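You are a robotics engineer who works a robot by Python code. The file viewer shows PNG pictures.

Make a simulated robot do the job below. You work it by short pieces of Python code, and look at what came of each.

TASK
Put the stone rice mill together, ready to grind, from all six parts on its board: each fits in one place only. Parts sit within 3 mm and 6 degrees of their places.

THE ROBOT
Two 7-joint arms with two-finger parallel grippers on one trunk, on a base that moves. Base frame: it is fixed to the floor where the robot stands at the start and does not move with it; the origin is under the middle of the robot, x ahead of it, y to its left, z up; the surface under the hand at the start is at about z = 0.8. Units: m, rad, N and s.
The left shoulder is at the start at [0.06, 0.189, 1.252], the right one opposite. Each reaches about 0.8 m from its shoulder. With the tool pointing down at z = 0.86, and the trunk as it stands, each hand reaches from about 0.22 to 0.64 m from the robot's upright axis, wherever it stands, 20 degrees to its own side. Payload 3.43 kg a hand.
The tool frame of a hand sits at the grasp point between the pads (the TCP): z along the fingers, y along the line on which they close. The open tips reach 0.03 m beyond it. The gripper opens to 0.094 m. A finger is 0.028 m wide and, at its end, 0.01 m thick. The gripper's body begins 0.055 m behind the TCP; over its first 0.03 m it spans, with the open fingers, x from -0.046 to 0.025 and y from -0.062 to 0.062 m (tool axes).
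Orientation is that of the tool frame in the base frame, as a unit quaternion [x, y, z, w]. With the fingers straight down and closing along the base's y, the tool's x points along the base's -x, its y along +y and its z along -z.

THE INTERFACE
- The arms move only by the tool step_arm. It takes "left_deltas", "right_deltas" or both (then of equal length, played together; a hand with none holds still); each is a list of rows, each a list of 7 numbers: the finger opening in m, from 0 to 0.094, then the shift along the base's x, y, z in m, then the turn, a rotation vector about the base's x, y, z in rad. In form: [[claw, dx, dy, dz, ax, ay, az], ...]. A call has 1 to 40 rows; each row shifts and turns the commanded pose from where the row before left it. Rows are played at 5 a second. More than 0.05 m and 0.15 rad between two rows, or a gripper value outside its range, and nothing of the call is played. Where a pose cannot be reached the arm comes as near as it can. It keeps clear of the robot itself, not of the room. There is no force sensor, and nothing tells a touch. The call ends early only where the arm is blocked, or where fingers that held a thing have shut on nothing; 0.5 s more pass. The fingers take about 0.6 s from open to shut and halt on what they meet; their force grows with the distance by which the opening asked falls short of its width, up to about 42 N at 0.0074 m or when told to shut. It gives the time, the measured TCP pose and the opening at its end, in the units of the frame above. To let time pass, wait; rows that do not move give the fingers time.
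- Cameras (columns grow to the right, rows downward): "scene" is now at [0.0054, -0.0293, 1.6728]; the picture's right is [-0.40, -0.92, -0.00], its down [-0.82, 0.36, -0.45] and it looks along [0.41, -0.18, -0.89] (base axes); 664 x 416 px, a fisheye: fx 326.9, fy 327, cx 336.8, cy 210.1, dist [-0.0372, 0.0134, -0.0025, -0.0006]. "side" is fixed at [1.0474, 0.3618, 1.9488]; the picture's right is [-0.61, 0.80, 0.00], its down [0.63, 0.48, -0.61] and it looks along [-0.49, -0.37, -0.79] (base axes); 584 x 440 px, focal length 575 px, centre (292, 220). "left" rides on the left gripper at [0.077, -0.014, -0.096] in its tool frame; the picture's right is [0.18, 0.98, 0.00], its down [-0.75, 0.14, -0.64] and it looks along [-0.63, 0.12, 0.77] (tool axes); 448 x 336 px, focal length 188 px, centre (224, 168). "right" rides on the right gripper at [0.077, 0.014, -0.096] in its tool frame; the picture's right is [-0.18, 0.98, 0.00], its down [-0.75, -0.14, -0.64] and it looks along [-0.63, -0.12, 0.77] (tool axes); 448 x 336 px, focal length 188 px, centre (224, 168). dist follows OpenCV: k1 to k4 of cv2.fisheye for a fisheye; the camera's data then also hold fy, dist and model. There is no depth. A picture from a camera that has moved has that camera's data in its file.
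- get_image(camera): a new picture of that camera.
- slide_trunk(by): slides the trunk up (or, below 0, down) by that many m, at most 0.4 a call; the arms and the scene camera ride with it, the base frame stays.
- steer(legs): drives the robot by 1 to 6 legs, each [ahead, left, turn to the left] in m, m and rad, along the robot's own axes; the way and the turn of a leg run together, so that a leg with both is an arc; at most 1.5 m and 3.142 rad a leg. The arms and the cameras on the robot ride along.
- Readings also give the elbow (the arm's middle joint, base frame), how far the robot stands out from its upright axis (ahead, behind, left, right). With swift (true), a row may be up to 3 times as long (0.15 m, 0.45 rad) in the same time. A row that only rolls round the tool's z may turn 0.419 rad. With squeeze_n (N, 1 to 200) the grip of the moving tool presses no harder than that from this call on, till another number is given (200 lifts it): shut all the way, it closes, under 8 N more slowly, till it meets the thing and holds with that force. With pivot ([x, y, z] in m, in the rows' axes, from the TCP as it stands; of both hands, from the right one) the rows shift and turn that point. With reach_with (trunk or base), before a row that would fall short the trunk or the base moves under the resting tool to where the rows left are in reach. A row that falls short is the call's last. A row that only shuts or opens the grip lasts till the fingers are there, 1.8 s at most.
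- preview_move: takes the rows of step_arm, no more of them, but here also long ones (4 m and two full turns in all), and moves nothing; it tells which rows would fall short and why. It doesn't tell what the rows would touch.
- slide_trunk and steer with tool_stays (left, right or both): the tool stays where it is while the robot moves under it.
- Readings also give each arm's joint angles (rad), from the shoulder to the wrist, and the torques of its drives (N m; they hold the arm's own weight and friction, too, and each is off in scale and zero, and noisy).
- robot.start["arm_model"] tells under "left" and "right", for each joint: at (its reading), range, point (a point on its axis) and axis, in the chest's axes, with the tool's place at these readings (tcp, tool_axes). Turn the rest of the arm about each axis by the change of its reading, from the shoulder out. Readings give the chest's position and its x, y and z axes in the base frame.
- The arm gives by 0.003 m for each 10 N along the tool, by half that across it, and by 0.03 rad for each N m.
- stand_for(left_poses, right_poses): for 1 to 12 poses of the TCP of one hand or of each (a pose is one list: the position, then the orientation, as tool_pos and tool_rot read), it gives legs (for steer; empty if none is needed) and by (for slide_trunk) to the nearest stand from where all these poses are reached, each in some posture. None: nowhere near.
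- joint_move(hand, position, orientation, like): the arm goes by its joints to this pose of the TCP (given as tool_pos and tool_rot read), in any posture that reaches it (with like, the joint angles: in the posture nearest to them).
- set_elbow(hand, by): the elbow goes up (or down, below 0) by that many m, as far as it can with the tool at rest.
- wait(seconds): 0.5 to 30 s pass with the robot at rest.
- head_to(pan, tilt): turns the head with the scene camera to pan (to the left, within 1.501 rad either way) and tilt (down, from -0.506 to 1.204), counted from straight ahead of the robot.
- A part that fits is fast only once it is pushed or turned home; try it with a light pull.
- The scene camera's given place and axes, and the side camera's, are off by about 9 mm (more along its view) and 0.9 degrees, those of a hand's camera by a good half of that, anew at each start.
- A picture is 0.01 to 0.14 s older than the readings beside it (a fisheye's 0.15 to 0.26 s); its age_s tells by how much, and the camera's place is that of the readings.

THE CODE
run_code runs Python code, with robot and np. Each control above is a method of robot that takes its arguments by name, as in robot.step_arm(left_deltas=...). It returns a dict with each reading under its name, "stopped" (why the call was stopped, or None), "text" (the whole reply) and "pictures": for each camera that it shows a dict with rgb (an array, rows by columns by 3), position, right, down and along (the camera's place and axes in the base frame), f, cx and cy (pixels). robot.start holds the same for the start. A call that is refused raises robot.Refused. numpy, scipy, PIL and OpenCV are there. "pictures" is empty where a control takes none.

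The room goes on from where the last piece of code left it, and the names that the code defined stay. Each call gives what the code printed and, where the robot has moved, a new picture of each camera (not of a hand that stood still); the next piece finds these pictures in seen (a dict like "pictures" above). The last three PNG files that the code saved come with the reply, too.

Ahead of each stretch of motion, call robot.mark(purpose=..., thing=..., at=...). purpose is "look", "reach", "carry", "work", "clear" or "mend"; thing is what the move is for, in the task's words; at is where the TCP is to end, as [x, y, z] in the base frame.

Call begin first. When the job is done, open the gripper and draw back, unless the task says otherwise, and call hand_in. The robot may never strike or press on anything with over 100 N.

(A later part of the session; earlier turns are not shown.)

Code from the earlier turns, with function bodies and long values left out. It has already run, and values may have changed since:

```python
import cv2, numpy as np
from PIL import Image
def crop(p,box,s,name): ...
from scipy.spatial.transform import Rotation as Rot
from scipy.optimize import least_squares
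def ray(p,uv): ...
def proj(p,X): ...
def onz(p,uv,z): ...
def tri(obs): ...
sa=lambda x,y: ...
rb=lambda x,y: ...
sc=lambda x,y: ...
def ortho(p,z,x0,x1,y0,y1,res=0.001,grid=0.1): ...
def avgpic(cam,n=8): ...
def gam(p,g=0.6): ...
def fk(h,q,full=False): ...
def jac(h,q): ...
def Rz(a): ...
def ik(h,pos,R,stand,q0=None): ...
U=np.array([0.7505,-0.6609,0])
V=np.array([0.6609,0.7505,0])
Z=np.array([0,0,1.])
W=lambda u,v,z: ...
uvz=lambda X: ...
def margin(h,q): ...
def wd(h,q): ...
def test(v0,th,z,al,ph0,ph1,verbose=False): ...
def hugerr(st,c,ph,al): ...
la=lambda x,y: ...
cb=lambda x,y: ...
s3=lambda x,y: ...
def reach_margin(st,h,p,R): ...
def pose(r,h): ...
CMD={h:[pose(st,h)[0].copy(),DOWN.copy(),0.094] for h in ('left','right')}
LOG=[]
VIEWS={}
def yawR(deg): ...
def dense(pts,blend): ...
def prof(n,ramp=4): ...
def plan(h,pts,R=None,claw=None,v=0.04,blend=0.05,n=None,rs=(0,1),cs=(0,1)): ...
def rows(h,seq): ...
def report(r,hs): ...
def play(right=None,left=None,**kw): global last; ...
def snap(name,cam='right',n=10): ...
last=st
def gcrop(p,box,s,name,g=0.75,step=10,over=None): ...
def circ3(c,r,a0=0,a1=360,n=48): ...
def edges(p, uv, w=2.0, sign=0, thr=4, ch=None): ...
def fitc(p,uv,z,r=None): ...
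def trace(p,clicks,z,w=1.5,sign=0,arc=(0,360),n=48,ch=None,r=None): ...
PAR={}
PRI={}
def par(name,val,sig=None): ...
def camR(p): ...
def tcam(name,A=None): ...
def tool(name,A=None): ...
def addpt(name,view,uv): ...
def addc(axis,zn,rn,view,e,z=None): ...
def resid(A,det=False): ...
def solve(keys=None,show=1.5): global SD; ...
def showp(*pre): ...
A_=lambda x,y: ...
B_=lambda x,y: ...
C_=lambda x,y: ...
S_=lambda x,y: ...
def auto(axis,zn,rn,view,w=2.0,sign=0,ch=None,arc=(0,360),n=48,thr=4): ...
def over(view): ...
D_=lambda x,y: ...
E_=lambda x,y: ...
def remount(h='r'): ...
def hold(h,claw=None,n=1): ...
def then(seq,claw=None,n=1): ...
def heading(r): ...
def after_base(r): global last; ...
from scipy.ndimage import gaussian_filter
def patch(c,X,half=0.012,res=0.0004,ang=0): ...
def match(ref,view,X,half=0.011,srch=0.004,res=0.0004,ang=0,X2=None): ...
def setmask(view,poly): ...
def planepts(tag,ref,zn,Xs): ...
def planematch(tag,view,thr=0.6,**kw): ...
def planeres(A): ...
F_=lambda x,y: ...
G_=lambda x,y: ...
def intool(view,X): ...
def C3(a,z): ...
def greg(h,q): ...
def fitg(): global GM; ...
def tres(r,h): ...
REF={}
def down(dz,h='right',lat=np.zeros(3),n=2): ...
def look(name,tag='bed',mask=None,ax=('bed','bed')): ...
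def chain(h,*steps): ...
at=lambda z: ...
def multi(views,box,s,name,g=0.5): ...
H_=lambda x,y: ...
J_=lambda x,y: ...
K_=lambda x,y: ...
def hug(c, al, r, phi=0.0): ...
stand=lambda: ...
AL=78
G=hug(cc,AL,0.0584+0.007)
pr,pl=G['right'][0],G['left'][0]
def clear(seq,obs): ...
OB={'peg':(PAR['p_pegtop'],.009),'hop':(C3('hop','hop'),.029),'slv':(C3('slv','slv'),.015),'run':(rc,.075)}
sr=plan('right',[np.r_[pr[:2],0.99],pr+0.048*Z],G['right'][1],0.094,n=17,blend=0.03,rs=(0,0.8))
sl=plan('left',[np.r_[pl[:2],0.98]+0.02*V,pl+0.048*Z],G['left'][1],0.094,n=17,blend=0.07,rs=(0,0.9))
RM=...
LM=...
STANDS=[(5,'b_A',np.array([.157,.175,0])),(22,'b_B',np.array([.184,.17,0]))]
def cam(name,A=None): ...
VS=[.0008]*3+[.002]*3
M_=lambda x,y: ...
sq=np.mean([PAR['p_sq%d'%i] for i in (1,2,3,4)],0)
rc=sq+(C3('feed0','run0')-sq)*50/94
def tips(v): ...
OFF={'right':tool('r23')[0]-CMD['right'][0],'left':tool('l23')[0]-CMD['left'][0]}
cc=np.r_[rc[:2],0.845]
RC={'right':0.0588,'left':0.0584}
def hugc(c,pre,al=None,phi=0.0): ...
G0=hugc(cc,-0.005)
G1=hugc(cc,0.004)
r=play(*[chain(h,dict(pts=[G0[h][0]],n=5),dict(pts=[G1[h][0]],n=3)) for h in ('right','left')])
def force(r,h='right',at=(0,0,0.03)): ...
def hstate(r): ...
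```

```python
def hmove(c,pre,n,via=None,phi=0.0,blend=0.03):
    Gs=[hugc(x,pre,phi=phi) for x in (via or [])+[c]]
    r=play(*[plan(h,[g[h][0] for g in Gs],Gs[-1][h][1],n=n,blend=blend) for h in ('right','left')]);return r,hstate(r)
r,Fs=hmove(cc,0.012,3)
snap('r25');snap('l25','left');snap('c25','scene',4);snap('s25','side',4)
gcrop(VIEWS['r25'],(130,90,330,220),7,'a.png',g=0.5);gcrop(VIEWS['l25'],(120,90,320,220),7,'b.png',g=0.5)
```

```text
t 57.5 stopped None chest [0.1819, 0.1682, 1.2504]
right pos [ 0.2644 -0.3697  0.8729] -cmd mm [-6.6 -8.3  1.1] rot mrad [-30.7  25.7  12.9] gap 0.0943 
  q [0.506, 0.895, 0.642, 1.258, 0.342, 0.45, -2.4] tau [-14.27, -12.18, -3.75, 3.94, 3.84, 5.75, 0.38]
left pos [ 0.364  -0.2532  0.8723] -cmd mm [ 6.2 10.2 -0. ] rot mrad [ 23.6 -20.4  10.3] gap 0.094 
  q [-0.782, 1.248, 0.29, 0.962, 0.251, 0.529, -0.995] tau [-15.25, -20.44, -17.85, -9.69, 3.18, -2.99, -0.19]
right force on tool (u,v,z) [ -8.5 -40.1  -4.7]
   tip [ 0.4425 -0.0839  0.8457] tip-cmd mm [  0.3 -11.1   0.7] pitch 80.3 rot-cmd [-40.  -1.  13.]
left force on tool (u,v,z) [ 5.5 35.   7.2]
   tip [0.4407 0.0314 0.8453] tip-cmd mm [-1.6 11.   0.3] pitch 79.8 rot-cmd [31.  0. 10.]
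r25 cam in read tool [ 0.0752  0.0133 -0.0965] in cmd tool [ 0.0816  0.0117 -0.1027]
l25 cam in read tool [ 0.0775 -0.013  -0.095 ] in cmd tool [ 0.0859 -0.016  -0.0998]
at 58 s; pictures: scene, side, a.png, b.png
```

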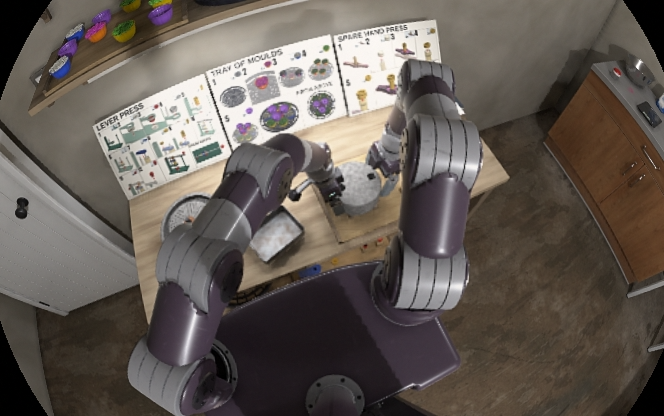

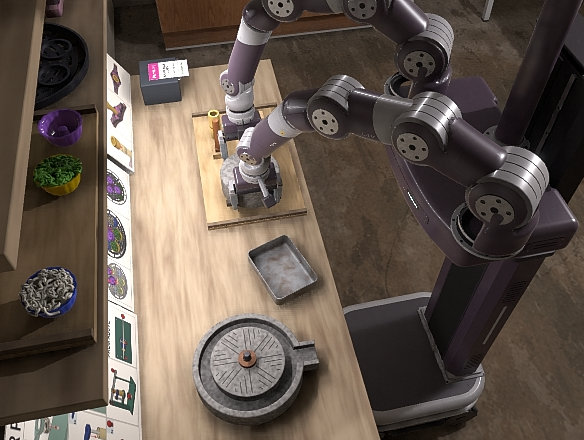

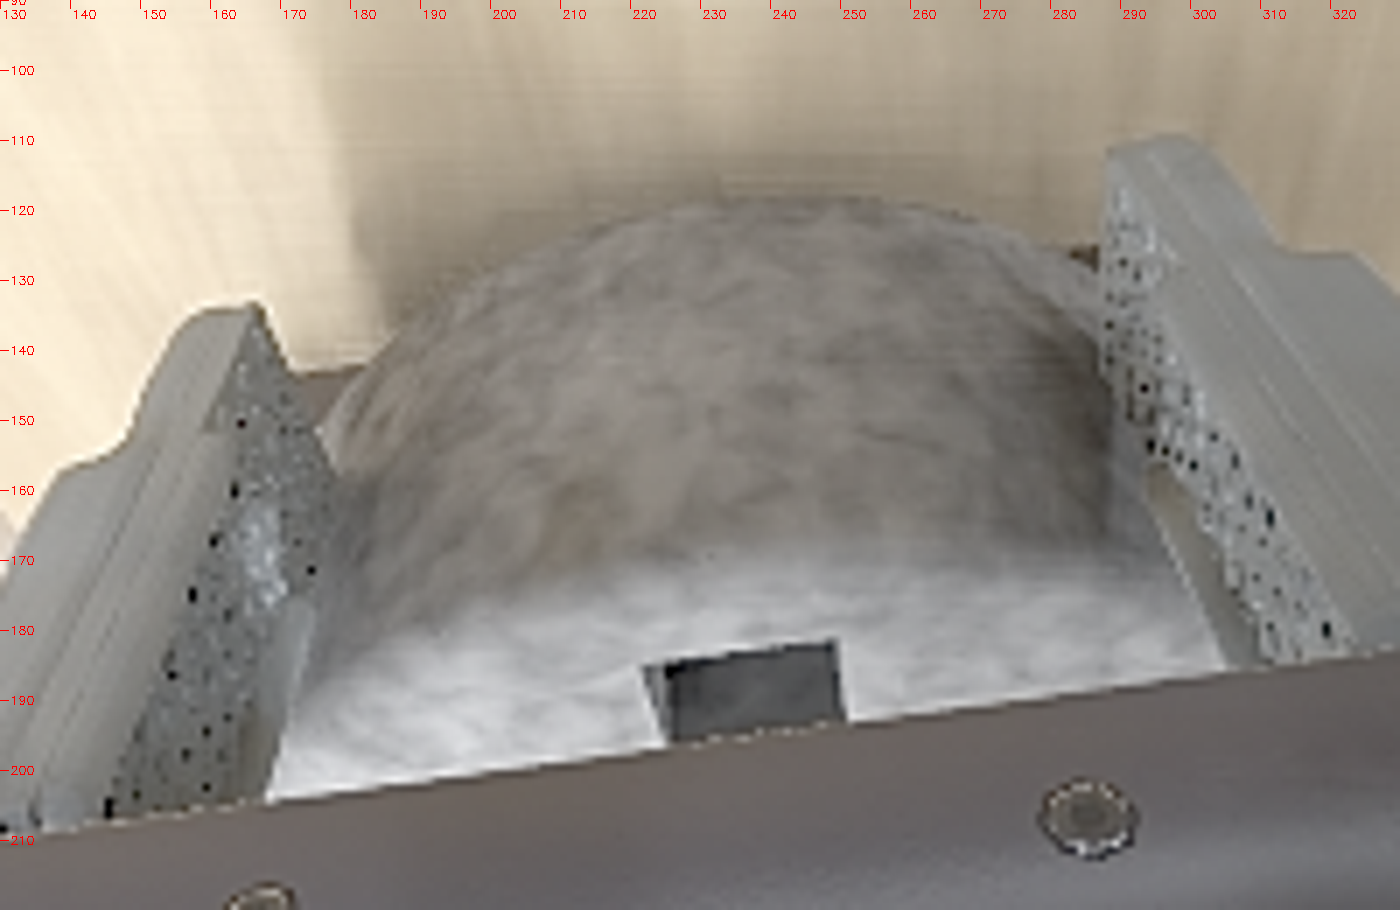

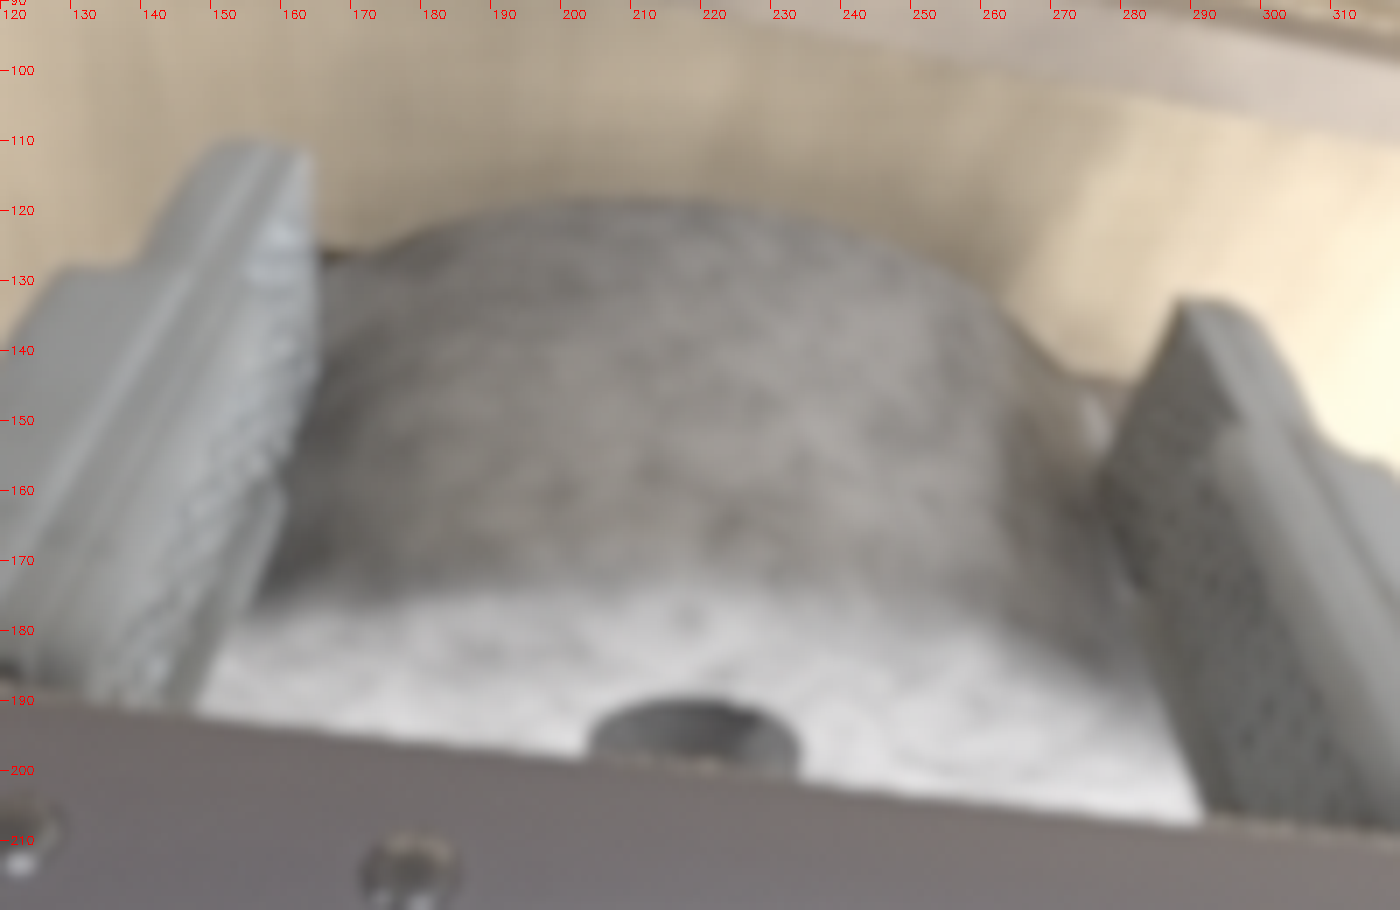

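```python
bc=C3('bed','bed')
robot.mark(purpose='carry',thing='runner stone',at=[float(a) for a in hug(bc+0.03*Z,AL,0.0584)['right'][0]])
r,Fs=hmove(cc+0.016*Z,0.0125,4)
snap('r26');snap('l26','left');snap('c26','scene',4);snap('s26','side',4)
def shift(a,b,box):
    f=lambda v:(lambda I:(gaussian_filter(I,0.7)-gaussian_filter(I,4)).astype(np.float32))(np.log(VIEWS[v]['rgbf'].mean(2)+5))
    A,B=f(a),f(b);x0,y0,x1,y1=box;s=9
    m=cv2.matchTemplate(B[y0-s:y1+s,x0-s:x1+s],A[y0:y1,x0:x1],cv2.TM_CCOEFF_NORMED);i,j=np.unravel_index(m[1:-1,1:-1].argmax(),(2*s-1,2*s-1));i+=1;j+=1
    q=lambda a,b,c:0.5*(a-c)/(a-2*b+c)
    return np.round([j-s+q(*m[i,j-1:j+2]),i-s+q(*m[i-1:i+2,j]),m[i,j]],2)
def slip(a,b): print('slip px right',shift('r%d'%a,'r%d'%b,(205,132,272,160)),'left',shift('l%d'%a,'l%d'%b,(180,132,250,162)))
slip(25,26)
multi(['r25','r26'],(160,100,310,210),5,'a.png');multi(['s25','s26'],(205,130,305,230),7,'b.png',g=.8)
```

```text
t 58.6 stopped None chest [0.1836, 0.1657, 1.2496]
right pos [ 0.267  -0.3672  0.8861] -cmd mm [-4.3 -6.2 -1.7] rot mrad [-24.7  30.3  20. ] gap 0.0943 
  q [0.501, 0.843, 0.648, 1.299, 0.33, 0.459, -2.389] tau [-11.54, -14.28, -7.38, 1.76, 3.67, 4.67, 0.62]
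left pos [ 0.3646 -0.2511  0.8789] -cmd mm [ 7.1 12.7 -9.4] rot mrad [ 48.  -28.8  17.4] gap 0.0941 
  q [-0.789, 1.222, 0.29, 0.984, 0.222, 0.543, -0.953] tau [-15.42, -29.78, -26.29, -14.02, 3.62, -3.22, -0.42]
right force on tool (u,v,z) [ -9.3 -33.9  -8.5]
   tip [ 0.4425 -0.0802  0.8589] tip-cmd mm [ 0.2 -8.  -2.1] pitch 80.2 rot-cmd [-39.   6.  20.]
left force on tool (u,v,z) [  7.4  33.6 -14.7]
   tip [0.4396 0.0341 0.8514] tip-cmd mm [-2.6 14.1 -9.6] pitch 81.1 rot-cmd [55. 10. 17.]
r26 cam in read tool [ 0.0762  0.0142 -0.0974] in cmd tool [ 0.0803  0.011  -0.1002]
l26 cam in read tool [ 0.0769 -0.0133 -0.0937] in cmd tool [ 0.0872 -0.0171 -0.0916]
slip px right [0.13 1.44 0.86] left [ 0.31 -2.5   0.81]
at 59 s; pictures: scene, right, left, side, a.png, b.png
```

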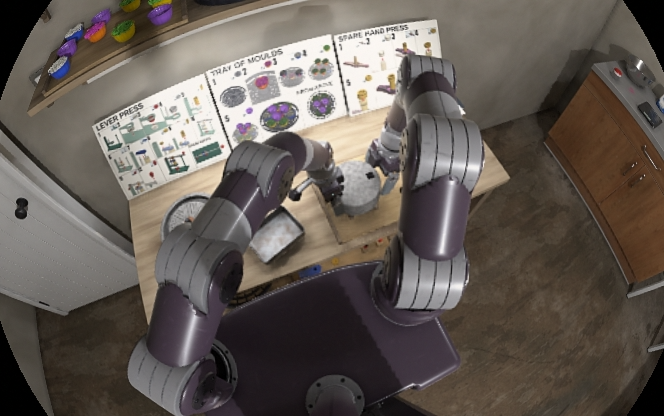

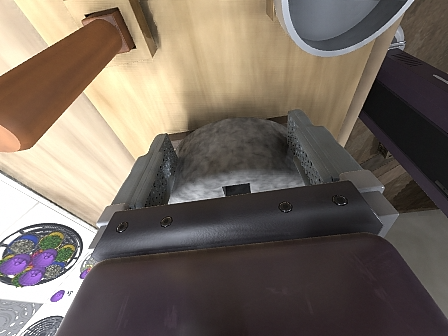

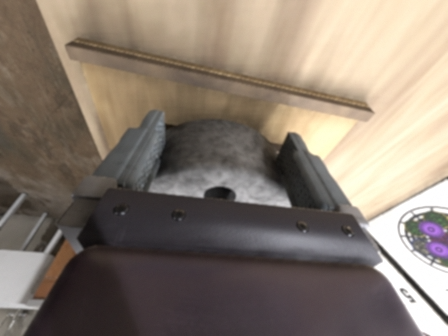

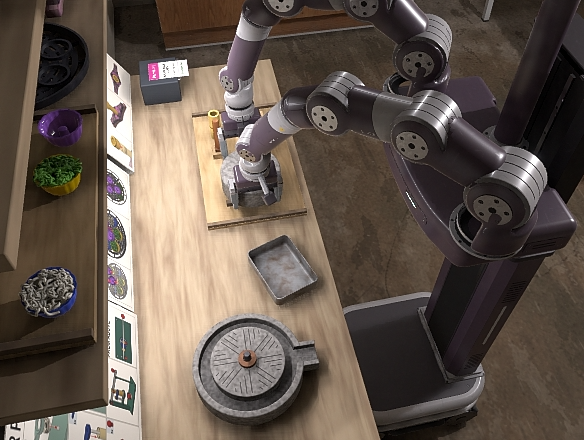

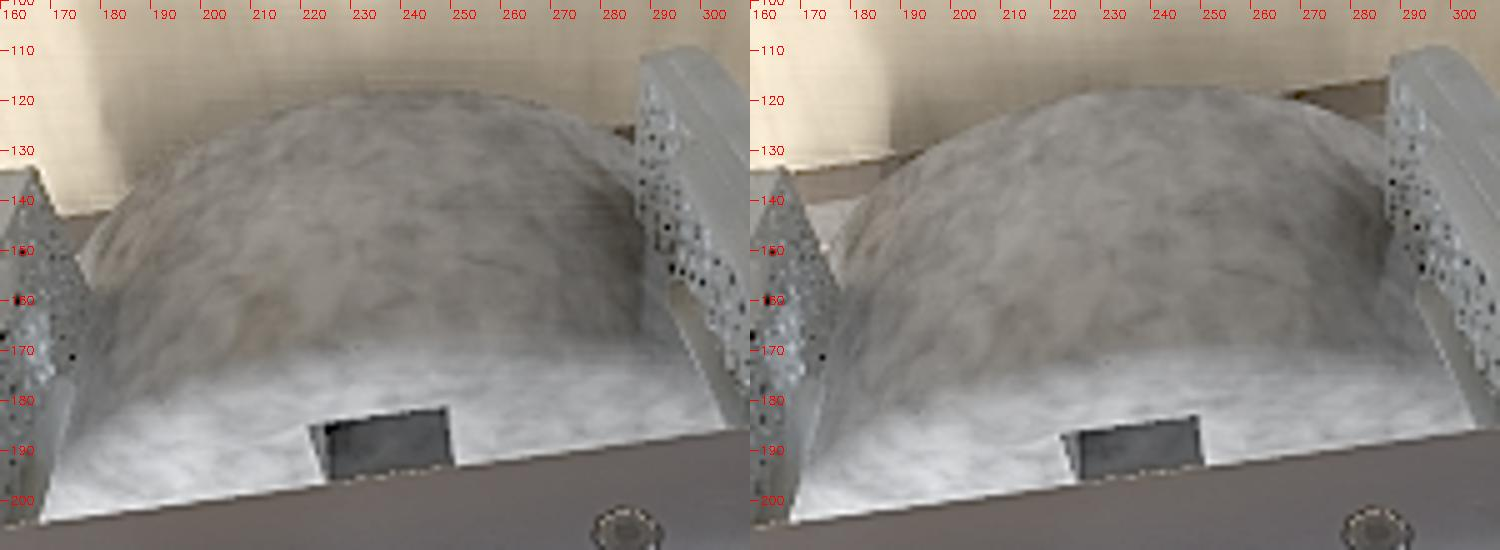

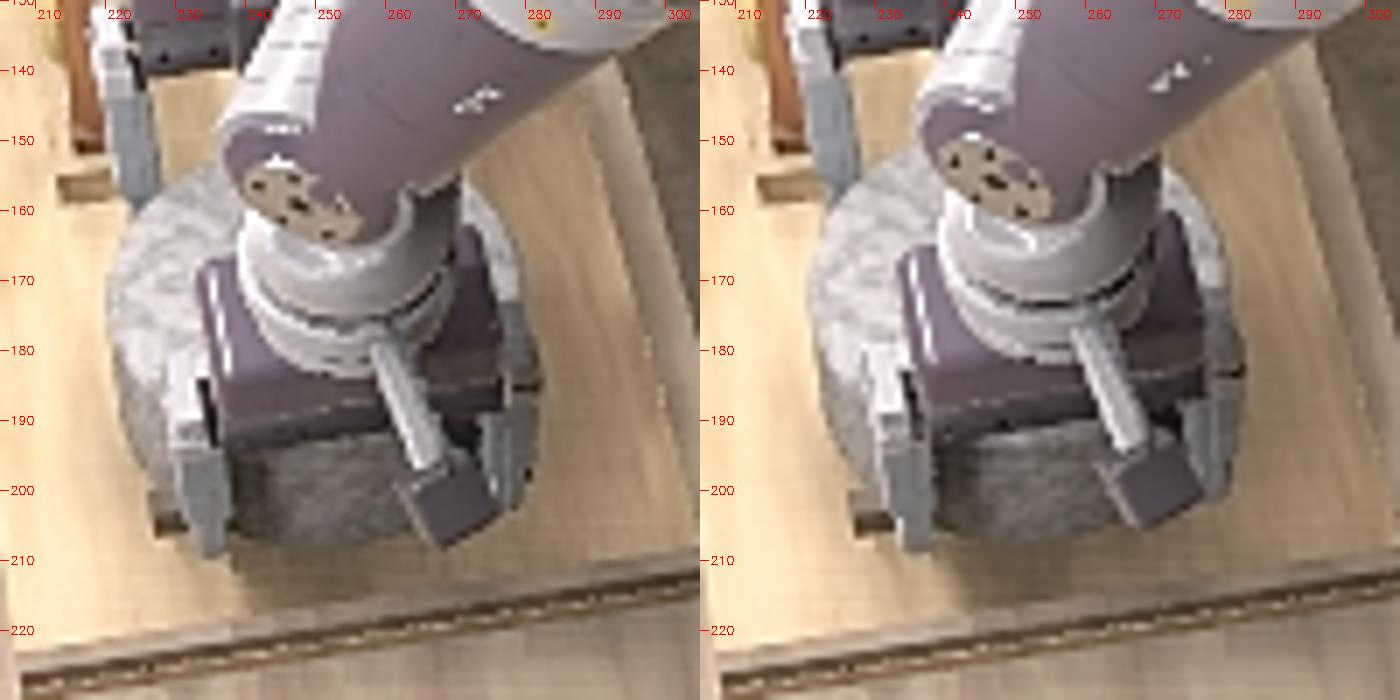

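```python
HS=dict(c=cc+0.016*Z,pre=0.0125,dz=0.0)
def hpath(wps,n,blend=0.03):
    # wps: (centre, preload, left-minus-right height)
    seqs=[]
    for h,s in (('right',-.5),('left',.5)):
        seqs.append(None)
    P=[np.r_[HS['c'],HS['pre'],HS['dz']]]+[np.r_[c,p,d] for c,p,d in wps]
    D,s=dense(P,blend);out={h:[] for h in CMD}
    for a in prof(n,5):
        x=np.array([np.interp(a*s[-1],s,D[:,i]) for i in range(5)]);g=hugc(x[:3],x[3])
        for h,sg in (('right',-.5),('left',.5)): out[h].append((g[h][0]+sg*x[4]*Z,g[h][1],0.094))
    HS.update(c=x[:3].copy(),pre=x[3],dz=x[4])
    r=play(out['right'],out['left']);return r,hstate(r)
mid=(cc+bc)/2;mid[2]=0.925
r,Fs=hpath([(cc+0.055*Z+0.01*V,0.014,0.007),(mid,0.014,0.001)],20,blend=0.035)
snap('r27');snap('l27','left');slip(25,27)
```

```text
t 61.2 stopped stopped in row 11 (left hand): the arm was blocked; the commanded pose is now the measured one chest [0.1819, 0.1699, 1.2496]
right pos [ 0.3458 -0.3002  0.9324] -cmd mm [-120.2  -94.8  -18.9] rot mrad [-42.2  44.5  20.9] gap 0.093 
  q [0.234, 0.661, 0.672, 1.466, 0.361, 0.407, -2.155] tau [-0.02, -12.6, -9.08, -1.71, -0.14, 0.01, 0.12]
left pos [ 0.4432 -0.1841  0.9315] -cmd mm [-107.   -73.7  -21.3] rot mrad [ 57.7 -39.6  21.2] gap 0.094 
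  q [-0.607, 0.892, 0.442, 1.29, 0.274, 0.454, -1.19] tau [1.56, -14.61, -10.53, -3.06, -0.29, -0.01, 0.21]
time_s: 61.2
left_tool_pos: [0.4432, -0.1841, 0.9315]
left_tool_rot: [0.905, 0.421, -0.065, 0.026]
left_finger_gap: 0.094
left_joint angles: [-0.607, 0.892, 0.442, 1.29, 0.274, 0.454, -1.19]
left_joint torques: [1.56, -14.61, -10.53, -3.06, -0.29, -0.01, 0.21]
left_elbow: [0.4181, -0.0026, 1.3541]
right_tool_pos: [0.3458, -0.3002, 0.9324]
right_tool_rot: [-0.42, 0.905, 0.034, 0.066]
right_finger_gap: 0.093
right_joint angles: [0.234, 0.661, 0.672, 1.466, 0.361, 0.407, -2.155]
right_joint torques: [-0.02, -12.6, -9.08, -1.71, -0.14, 0.01, 0.12]
right_elbow: [0.2561, -0.2188, 1.3793]
left joints allow a turn about the tool's z of: [1.745, -4.189]
right joints allow a turn about the tool's z of: [5.236, -0.873]
trunk travel left (down, up): [-0.822, 0.168]
robot x, y, heading: [0.185, 0.1719, -0.713]
stands out: [0.495, 0.255, 0.278, 0.369]
chest position: [0.1819, 0.1699, 1.2496]
chest axes: [[0.7545, -0.6563, -0.0012], [0.6563, 0.7545, 0.002], [-0.0004, -0.0023, 1.0]]
head pan, tilt: [-0.414, 1.1]
stopped in row 11 (left hand): the arm was blocked; the commanded pose is now the measured one
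right force on tool (u,v,z) [-0.8  0.4  2.1]
   tip [0.4574 0.0215 0.9048] tip-cmd mm [ -28.2 -151.7  -19.7] pitch 81.5 rot-cmd [-61.   5.  21.]
left force on tool (u,v,z) [-1.3 -1.9 -0.4]
   tip [0.4545 0.1367 0.9037] tip-cmd mm [ -31.1 -125.8  -21.8] pitch 82.0 rot-cmd [70.  8. 21.]
r27 cam in read tool [ 0.0775  0.0142 -0.0951] in cmd tool [ 0.223   0.0394 -0.1126]
l27 cam in read tool [ 0.0778 -0.0143 -0.0957] in cmd tool [-0.0482 -0.0472 -0.0538]
slip px right [-10.43  -2.67   0.15] left [-1.5  -1.96  0.14]
at 61 s; pictures: scene, right, left, side
```

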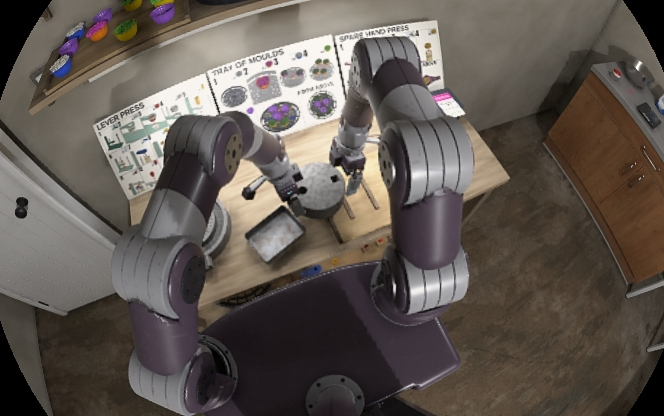

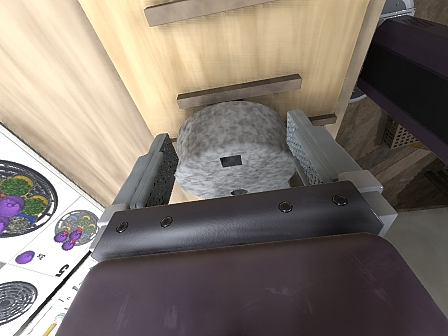

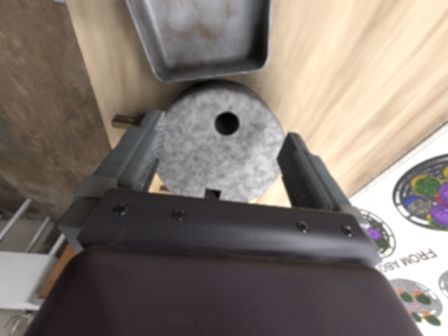

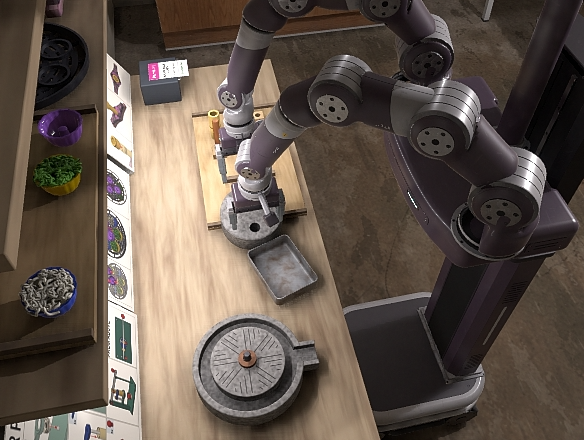

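```python
for h in CMD:
    p,R=pose(last,h);CMD[h]=[p.copy(),R.copy(),0.094]
for v,h in (('r27','right'),('l27','left')): VIEWS[v]['cmd']=(CMD[h][0].copy(),CMD[h][1].copy())
snap('c27','scene',4);snap('s27','side',4)
print('tray shift px',shift('s0','s27',(262,255,322,306)),shift('c23','c27',(244,222,290,266)),'board',shift('s0','s27',(288,200,312,222)),shift('s0','s27',(188,105,204,125)))
gcrop(VIEWS['r27'],(140,60,350,220),6.5,'a.png');gcrop(VIEWS['l27'],(100,20,320,220),6,'b.png',g=.9)
gcrop(VIEWS['c27'],(235,145,385,270),5.6,'/tmp/1.jpg',g=.9);gcrop(VIEWS['s27'],(200,180,325,310),700/130,'/tmp/2.jpg',g=.9)
a,b=[np.array(Image.open(f)) for f in ('/tmp/1.jpg','/tmp/2.jpg')];n=min(len(a),len(b));Image.fromarray(np.hstack([a[:n],b[:n]])).save('c.png')
```

```text
tray shift px [-0.01  0.04  0.96] [1.   0.04 0.96] board [ 0.04 -0.03  0.81] [0.03 0.01 1.  ]
at 61 s; pictures: a.png, b.png, c.png
```

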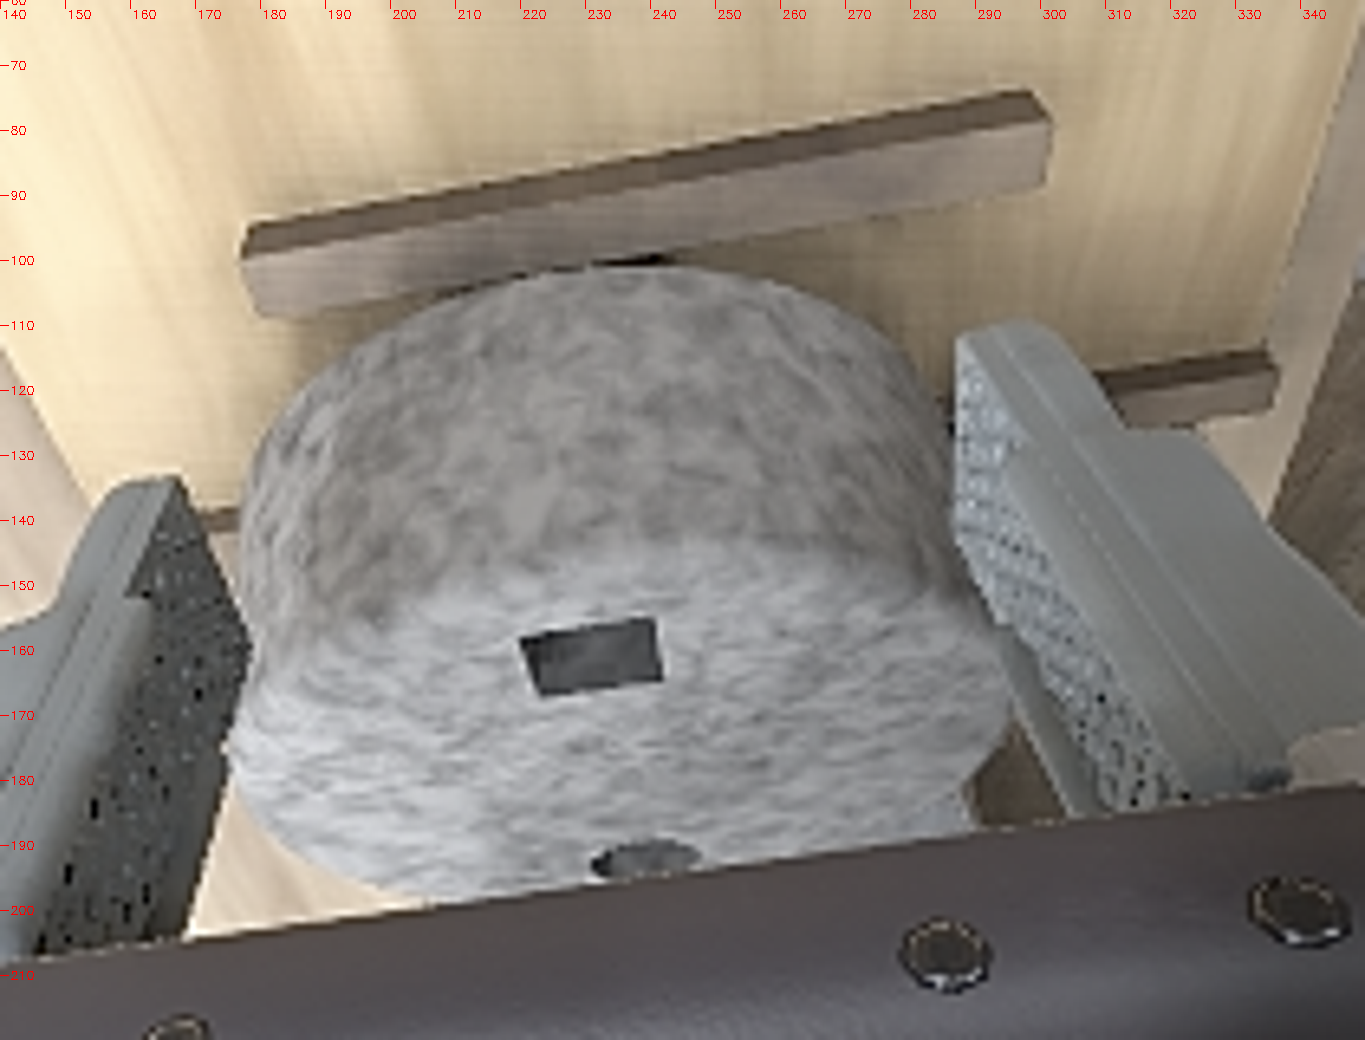

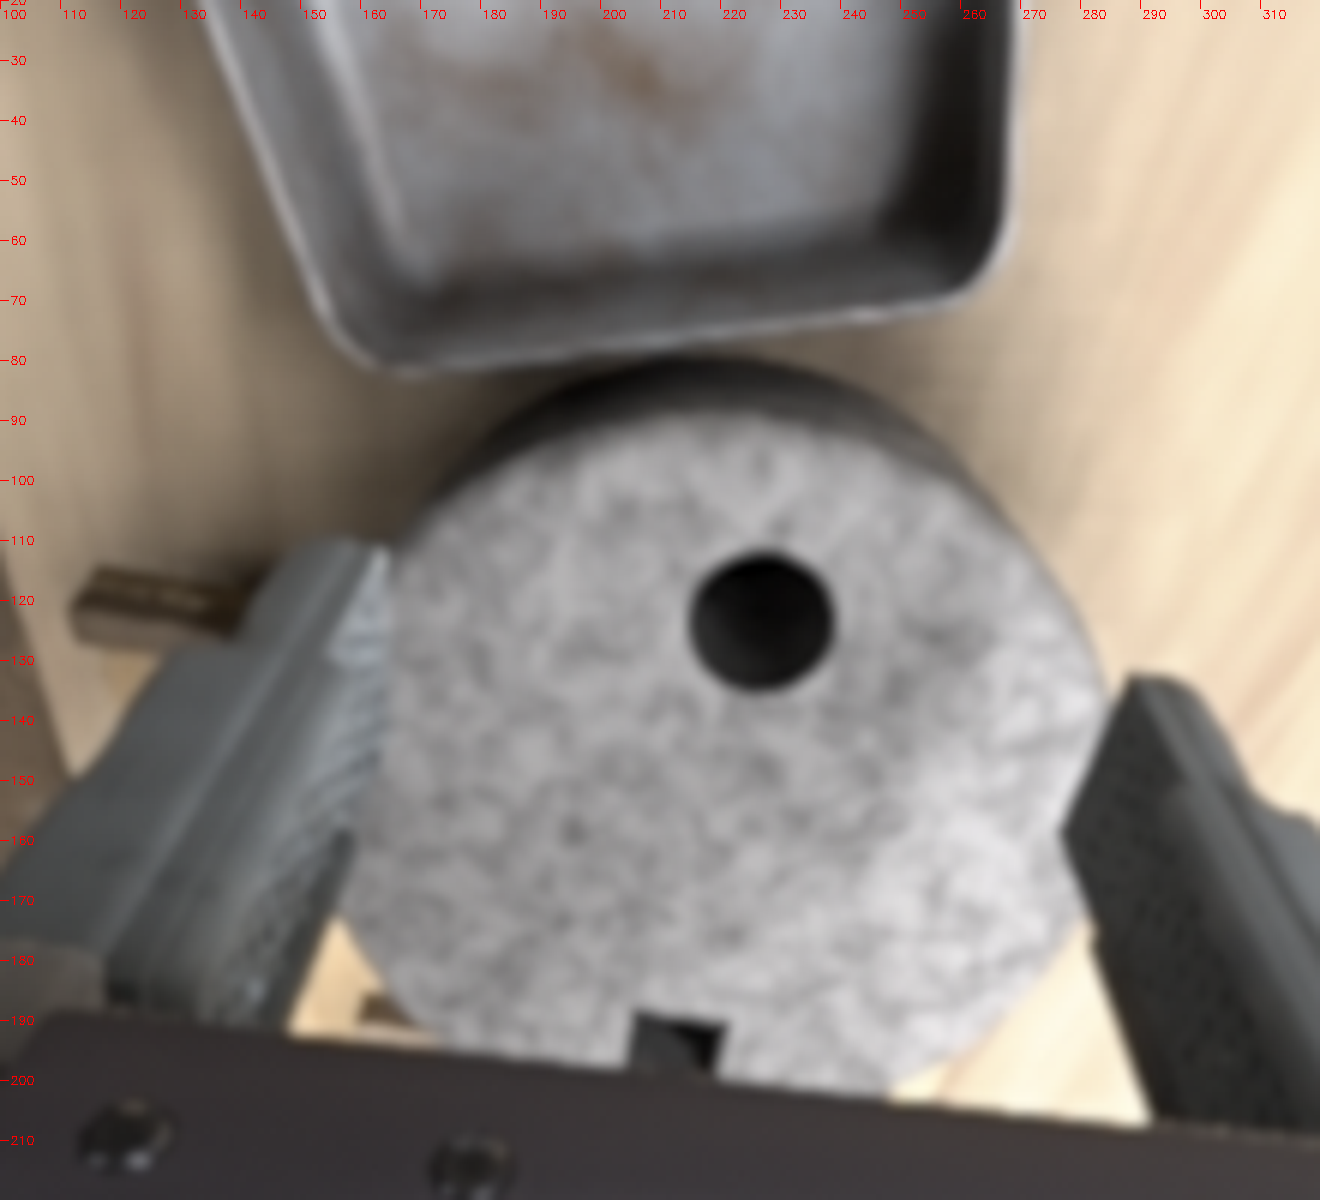

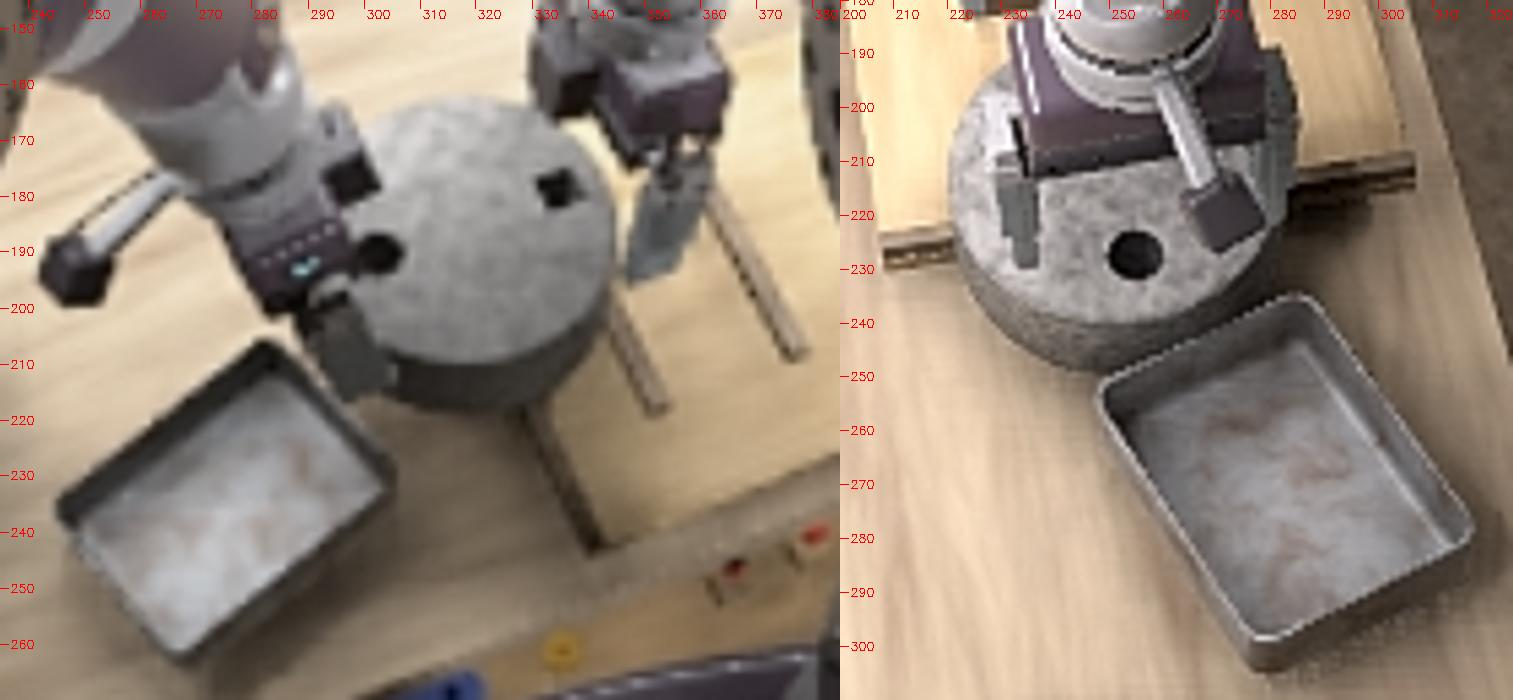

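```python
N_=lambda x,y:(140+x/6.5,60+y/6.5);O_=lambda x,y:(100+x/6,20+y/6);P_=lambda x,y:(235+x/5.6,145+y/5.6);Q_=lambda x,y:(200+(x-840)/5.385,180+y/5.385)
SQ={1:[-.0103,-.0603,0],2:[-.0103,-.0397,0],3:[.0103,-.0397,0],4:[.0103,-.0603,0]};FD=[0,.044,0]
TB=np.array([U,V,Z]).T
obs=[('r27',SQ[1],N_(655,616),.3),('r27',SQ[2],N_(664,681),.3),('r27',SQ[3],N_(540,698),.3),('r27',SQ[4],N_(518,637),.3),('r27',FD,N_(645,860),.5),
('l27',FD,O_(762,623),.4),('l27',SQ[2],O_(634,1010),.5),('l27',SQ[3],O_(730,1024),.5),('c27',[0,-.05,0],P_(557,189),.6),('c27',FD,P_(380,254),.6),('s27',FD,Q_(1135,254),.4)]
def sT(x): return x[:3],Rot.from_rotvec(x[3:6]).as_matrix()@TB
def fitstone(x0,obs,rims):
    def f(x):
        t,R=sT(x);o=[(proj(cam(v),t+R@np.array(X))[0]-u)/s for v,X,u,s in obs]
        for v,e,z,rad,s in rims:
            c=cam(v);d=ray(c,e)@R;p=R.T@(c['position']-t);X=p+d*((z-p[2])/d[:,2])[:,None]
            o.append((np.linalg.norm(X[:,:2],axis=1)-rad)/s)
        return np.concatenate(o)
    s=least_squares(f,x0,x_scale=1e-3,loss='soft_l1',f_scale=2);print('rms',np.sqrt(np.mean(s.fun**2)).round(2),'sd',(np.sqrt(np.diag(np.linalg.inv(s.jac.T@s.jac)))*1000).round(1));return s.x
xs=fitstone(np.r_[W(.45,.1,.87),0,0,0],obs,[]);t,R=sT(xs);print(uvz(t),np.degrees(uvz(xs[3:])))
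rims=[]
for v,arc in [('l27',(-45,-15)),('l27',(25,50)),('r27',(10,50)),('r27',(165,180)),('c27',(-50,40)),('c27',(225,275)),('s27',(-40,10))]:
    c=cam(v);e=edges(c,proj(c,circ3([0,0,-.001],.0735,*arc,12)@R.T+t),3,ch=(1,0,-1),thr=2)
    if len(e)>2: rims.append((v,e,-.001,.0735,0.002 if v[0] in 'rl' else 0.004))
xs=fitstone(xs,obs,rims);t,R=sT(xs);print(uvz(t),np.degrees(uvz(xs[3:])))
bot=circ3([0,0,-.058],.074)@R.T+t;print('lowest',uvz(bot[bot[:,2].argmin()]),'highest',uvz(bot[bot[:,2].argmax()]))
tr=[tri([(cam('l27'),O_(*a)),(cam('c27'),P_(*b)),(cam('s27'),Q_(*c))]) for a,b,c in [((993,272),(266,339),(1097,390)),((362,360),(397,478),(1298,292))]]
print([(uvz(x),e) for x,e in tr],uvz(tri([(cam('r4'),G_(728,256)),(cam('r5'),(43,110))])[0]))
gcrop(VIEWS['r27'],(140,60,350,220),5,'a.png',over=[proj(cam('r27'),circ3([0,0,-.001],.0735)@R.T+t),proj(cam('r27'),bot)])
gcrop(VIEWS['l27'],(100,20,320,220),5,'b.png',over=[proj(cam('l27'),circ3([0,0,-.001],.0735)@R.T+t),proj(cam('l27'),bot)])
# what the joints were doing in the grip
for k in (-4,-3,-2):
    l,cm=LOG[k]
    for h in ('right','left'):
        q=l[h+'_joint angles'];p,Rm=pose(l,h);Q=Rz(-heading(l));e=np.r_[Q@(p-cm[h][0]-OFF[h]),Q@Rot.from_matrix(Rm@cm[h][1].T).as_rotvec()]
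        print(k,h,'dq',(np.linalg.pinv(jac(h,q))@e*1000).round(0),l[h+'_joint torques'])
```

```text
rms 5.32 sd [ 0.4  0.4  0.5 14.2 14.8  5.9]
[0.4593 0.0972 0.8764] [-14.676    0.8273   1.3072]
rms 2.96 sd [0.3 0.3 0.2 5.8 3.6 5.5]
[0.4592 0.0979 0.8764] [-13.9095  -0.2373   1.6219]
lowest [0.4576 0.1558 0.8023] highest [0.4617 0.0122 0.8379]
[(array([0.4842, 0.1862, 0.8304]), array([0.0013, 0.0004, 0.0017])), (array([0.3864, 0.1508, 0.8273]), array([0.0013, 0.002 , 0.0033]))] [0.4849 0.1907 0.8334]
-4 right dq [  2.  -1.  -5.   1. -19.  -1.  11.] [-4.9, -13.55, -6.77, 0.59, 1.53, 2.03, 0.38]
-4 left dq [ -2. -10.   3.  14. -18.  -3.  26.] [-4.25, -16.65, -12.81, -5.51, 0.91, -0.67, -0.13]
-3 right dq [  3.  -1. -11.   7. -70. -23.  47.] [-14.27, -12.18, -3.75, 3.94, 3.84, 5.75, 0.38]
-3 left dq [  3. -21.   8.  31. -46.  -1.  45.] [-15.25, -20.44, -17.85, -9.69, 3.18, -2.99, -0.19]
-2 right dq [ -5.  10. -14.   0. -78. -18.  57.] [-11.54, -14.28, -7.38, 1.76, 3.67, 4.67, 0.62]
-2 left dq [  0.  17.  -7.   3. -75.  24.  81.] [-15.42, -29.78, -26.29, -14.02, 3.62, -3.22, -0.42]
at 61 s; pictures: a.png, b.png
```

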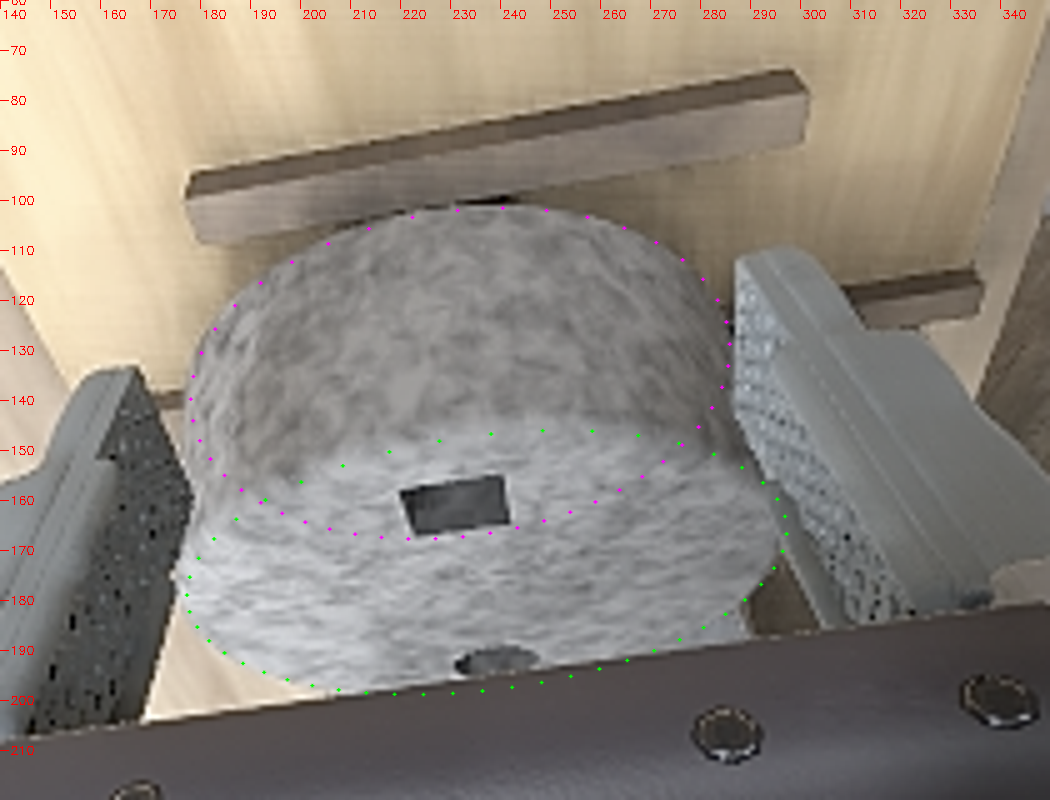

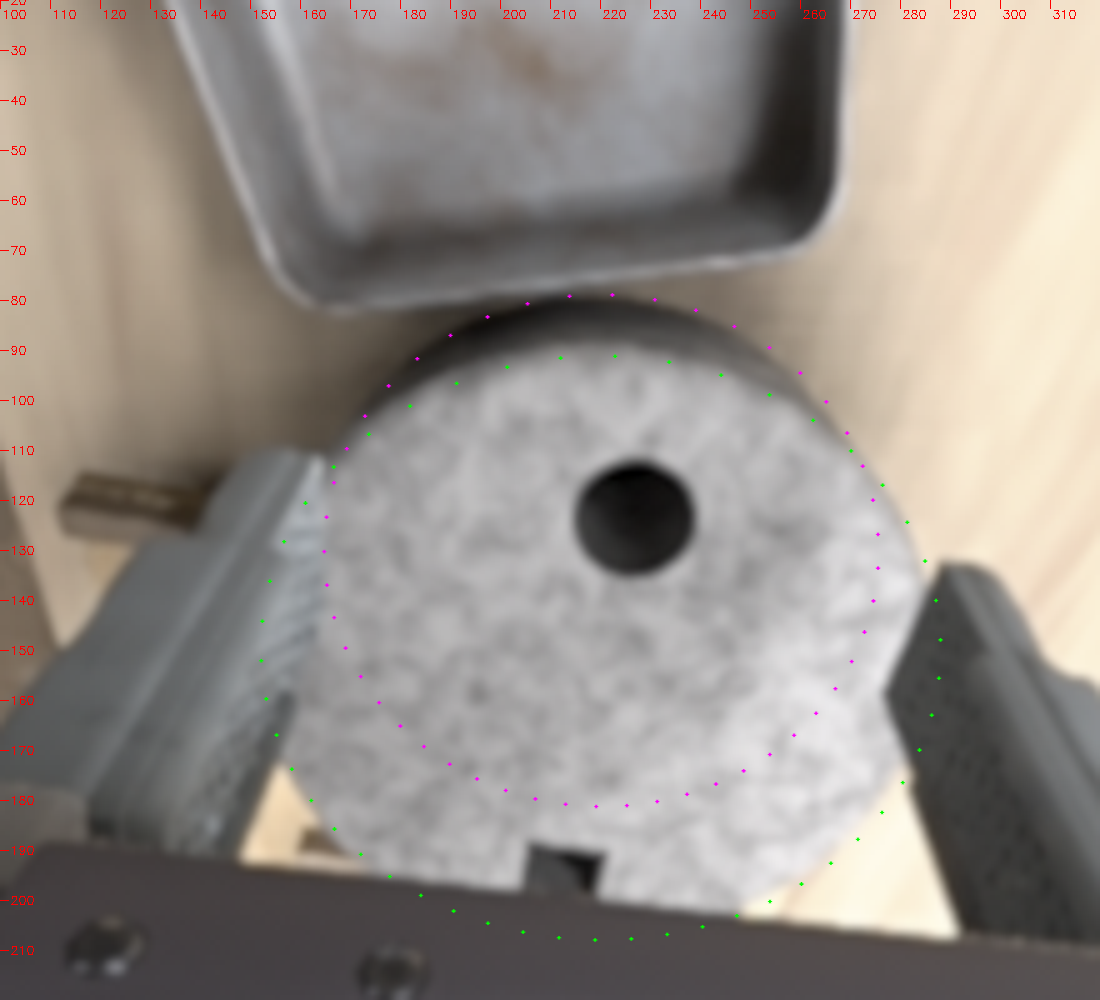

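```python
def stone_res(t,R,obs,rims,views=None):
    o=[(proj(cam(v),t+R@np.array(X))[0]-u)/s for v,X,u,s in obs if views is None or v in views]
    for v,e,z,rad,s in rims:
        if views is not None and v not in views: continue
        c=cam(v);d=ray(c,e)@R;p=R.T@(c['position']-t);X=p+d*((z-p[2])/d[:,2])[:,None]
        o.append((np.linalg.norm(X[:,:2],axis=1)-rad)/s)
    return np.concatenate(o)
vs=['r27','l27','c27','s27']
def f(x):
    t,R=sT(x);return np.concatenate([stone_res(t+x[6+3*i:9+3*i],R,obs,[r_[:4]+(r_[4]/2,) for r_ in rims],[v]) for i,v in enumerate(vs)]+[x[6:]/np.repeat([.0015,.0015,.003,.001],3)])
s=least_squares(f,np.r_[xs,np.zeros(12)],x_scale=1e-3,loss='soft_l1',f_scale=2);print(np.sqrt(np.mean(s.fun**2)))
xs=s.x[:6];t,R=sT(xs);print(uvz(t),np.degrees(uvz(xs[3:])));DV=dict(zip(vs,s.x[6:].reshape(4,3)));print({v:(uvz(d)*1000).round(1) for v,d in DV.items()})
for v,X,u,sg in obs: print(v,X,(proj(cam(v),t+DV[v]+R@np.array(X))[0]-u).round(1))
for v,h in (('r27','right'),('l27','left')):
    q=last[h+'_joint angles'];T,A=fk(h,q);Q=np.array(last['chest axes']).T
    print(v,uvz(tool(v)[0]),uvz(CMD[h][0]),uvz(Q@T+last['chest position']),uvz(Rot.from_matrix(tool(v)[1]@CMD[h][1].T).as_rotvec())*1000)
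print('tray edge',uvz(onz(cam('l27'),[O_(420,375),O_(560,358),O_(750,331),O_(930,306)],0.832)),uvz(onz(cam('s0'),[Q_(1110,376),Q_(1280,292)],0.832)))
```

```text
1.25617775456843
[0.4596 0.0982 0.876 ] [-13.7265   0.1214   0.2065]
{'r27': array([1. , 0.2, 0.3]), 'l27': array([-2.1, -0.2,  0.2]), 'c27': array([ 15.1, -20.6,   2.9]), 's27': array([ 0.1,  0.6, -0.5])}
r27 [-0.0103, -0.0603, 0] [-0.3  0.1]
r27 [-0.0103, -0.0397, 0] [-0.2 -0.1]
r27 [0.0103, -0.0397, 0] [0.1 0. ]
r27 [0.0103, -0.0603, 0] [ 0.2 -0. ]
r27 [0, 0.044, 0] [-0.2  0. ]
l27 [0, 0.044, 0] [0.2 0.1]
l27 [-0.0103, -0.0397, 0] [-0.7 -1.1]
l27 [0.0103, -0.0397, 0] [-0.  -1.2]
c27 [0, -0.05, 0] [-1.6 -0.6]
c27 [0, 0.044, 0] [0.5 3.2]
s27 [0, 0.044, 0] [-0.1  0.1]
r27 [0.4588 0.0033 0.9316] [0.4579 0.0032 0.9324] [0.4557 0.0039 0.9329] [ 4.6304  0.3761 -0.9585]
l27 [0.4538 0.1562 0.9316] [0.4543 0.1547 0.9315] [0.452  0.1549 0.9323] [-5.0301 -0.9128 -2.1134]
tray edge [[0.396  0.1533 0.832 ]
 [0.4186 0.1609 0.832 ]
 [0.4481 0.1715 0.832 ]
 [0.475  0.181  0.832 ]] [[0.4786 0.1797 0.832 ]
 [0.3975 0.1504 0.832 ]]
at 61 s; pictures: none, as the robot has not moved
```

```python
snap('c28','scene',3);snap('s28','side',3);snap('r28');snap('l28','left')
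print(shift('c27','c28',(310,170,342,205)),shift('s27','s28',(240,218,262,238)),shift('r27','r28',(205,132,272,180)),shift('l27','l28',(180,100,250,162)))
for v,box,sc_,nm in [('c28',(235,145,385,270),6,'a.png'),('s28',(200,180,325,310),6,'b.png')]:
    c=cam(v);gcrop(c,box,sc_,nm,over=[proj(c,circ3([0,0,-.001],.0735)@R.T+t),proj(c,np.array(list(SQ.values())+[FD])@R.T+t),proj(c,[W(0.396,0.1533,0.832),W(0.475,0.181,0.832)])])
```

```text
r28 cam in read tool [ 0.0775  0.0142 -0.0951] in cmd tool [ 0.0775  0.0142 -0.0951]
l28 cam in read tool [ 0.0778 -0.0143 -0.0957] in cmd tool [ 0.0778 -0.0143 -0.0957]
[ 0.01 -0.01  1.  ] [0. 0. 1.] [-0. -0.  1.] [-0. -0.  1.]
at 61 s; pictures: a.png, b.png
```

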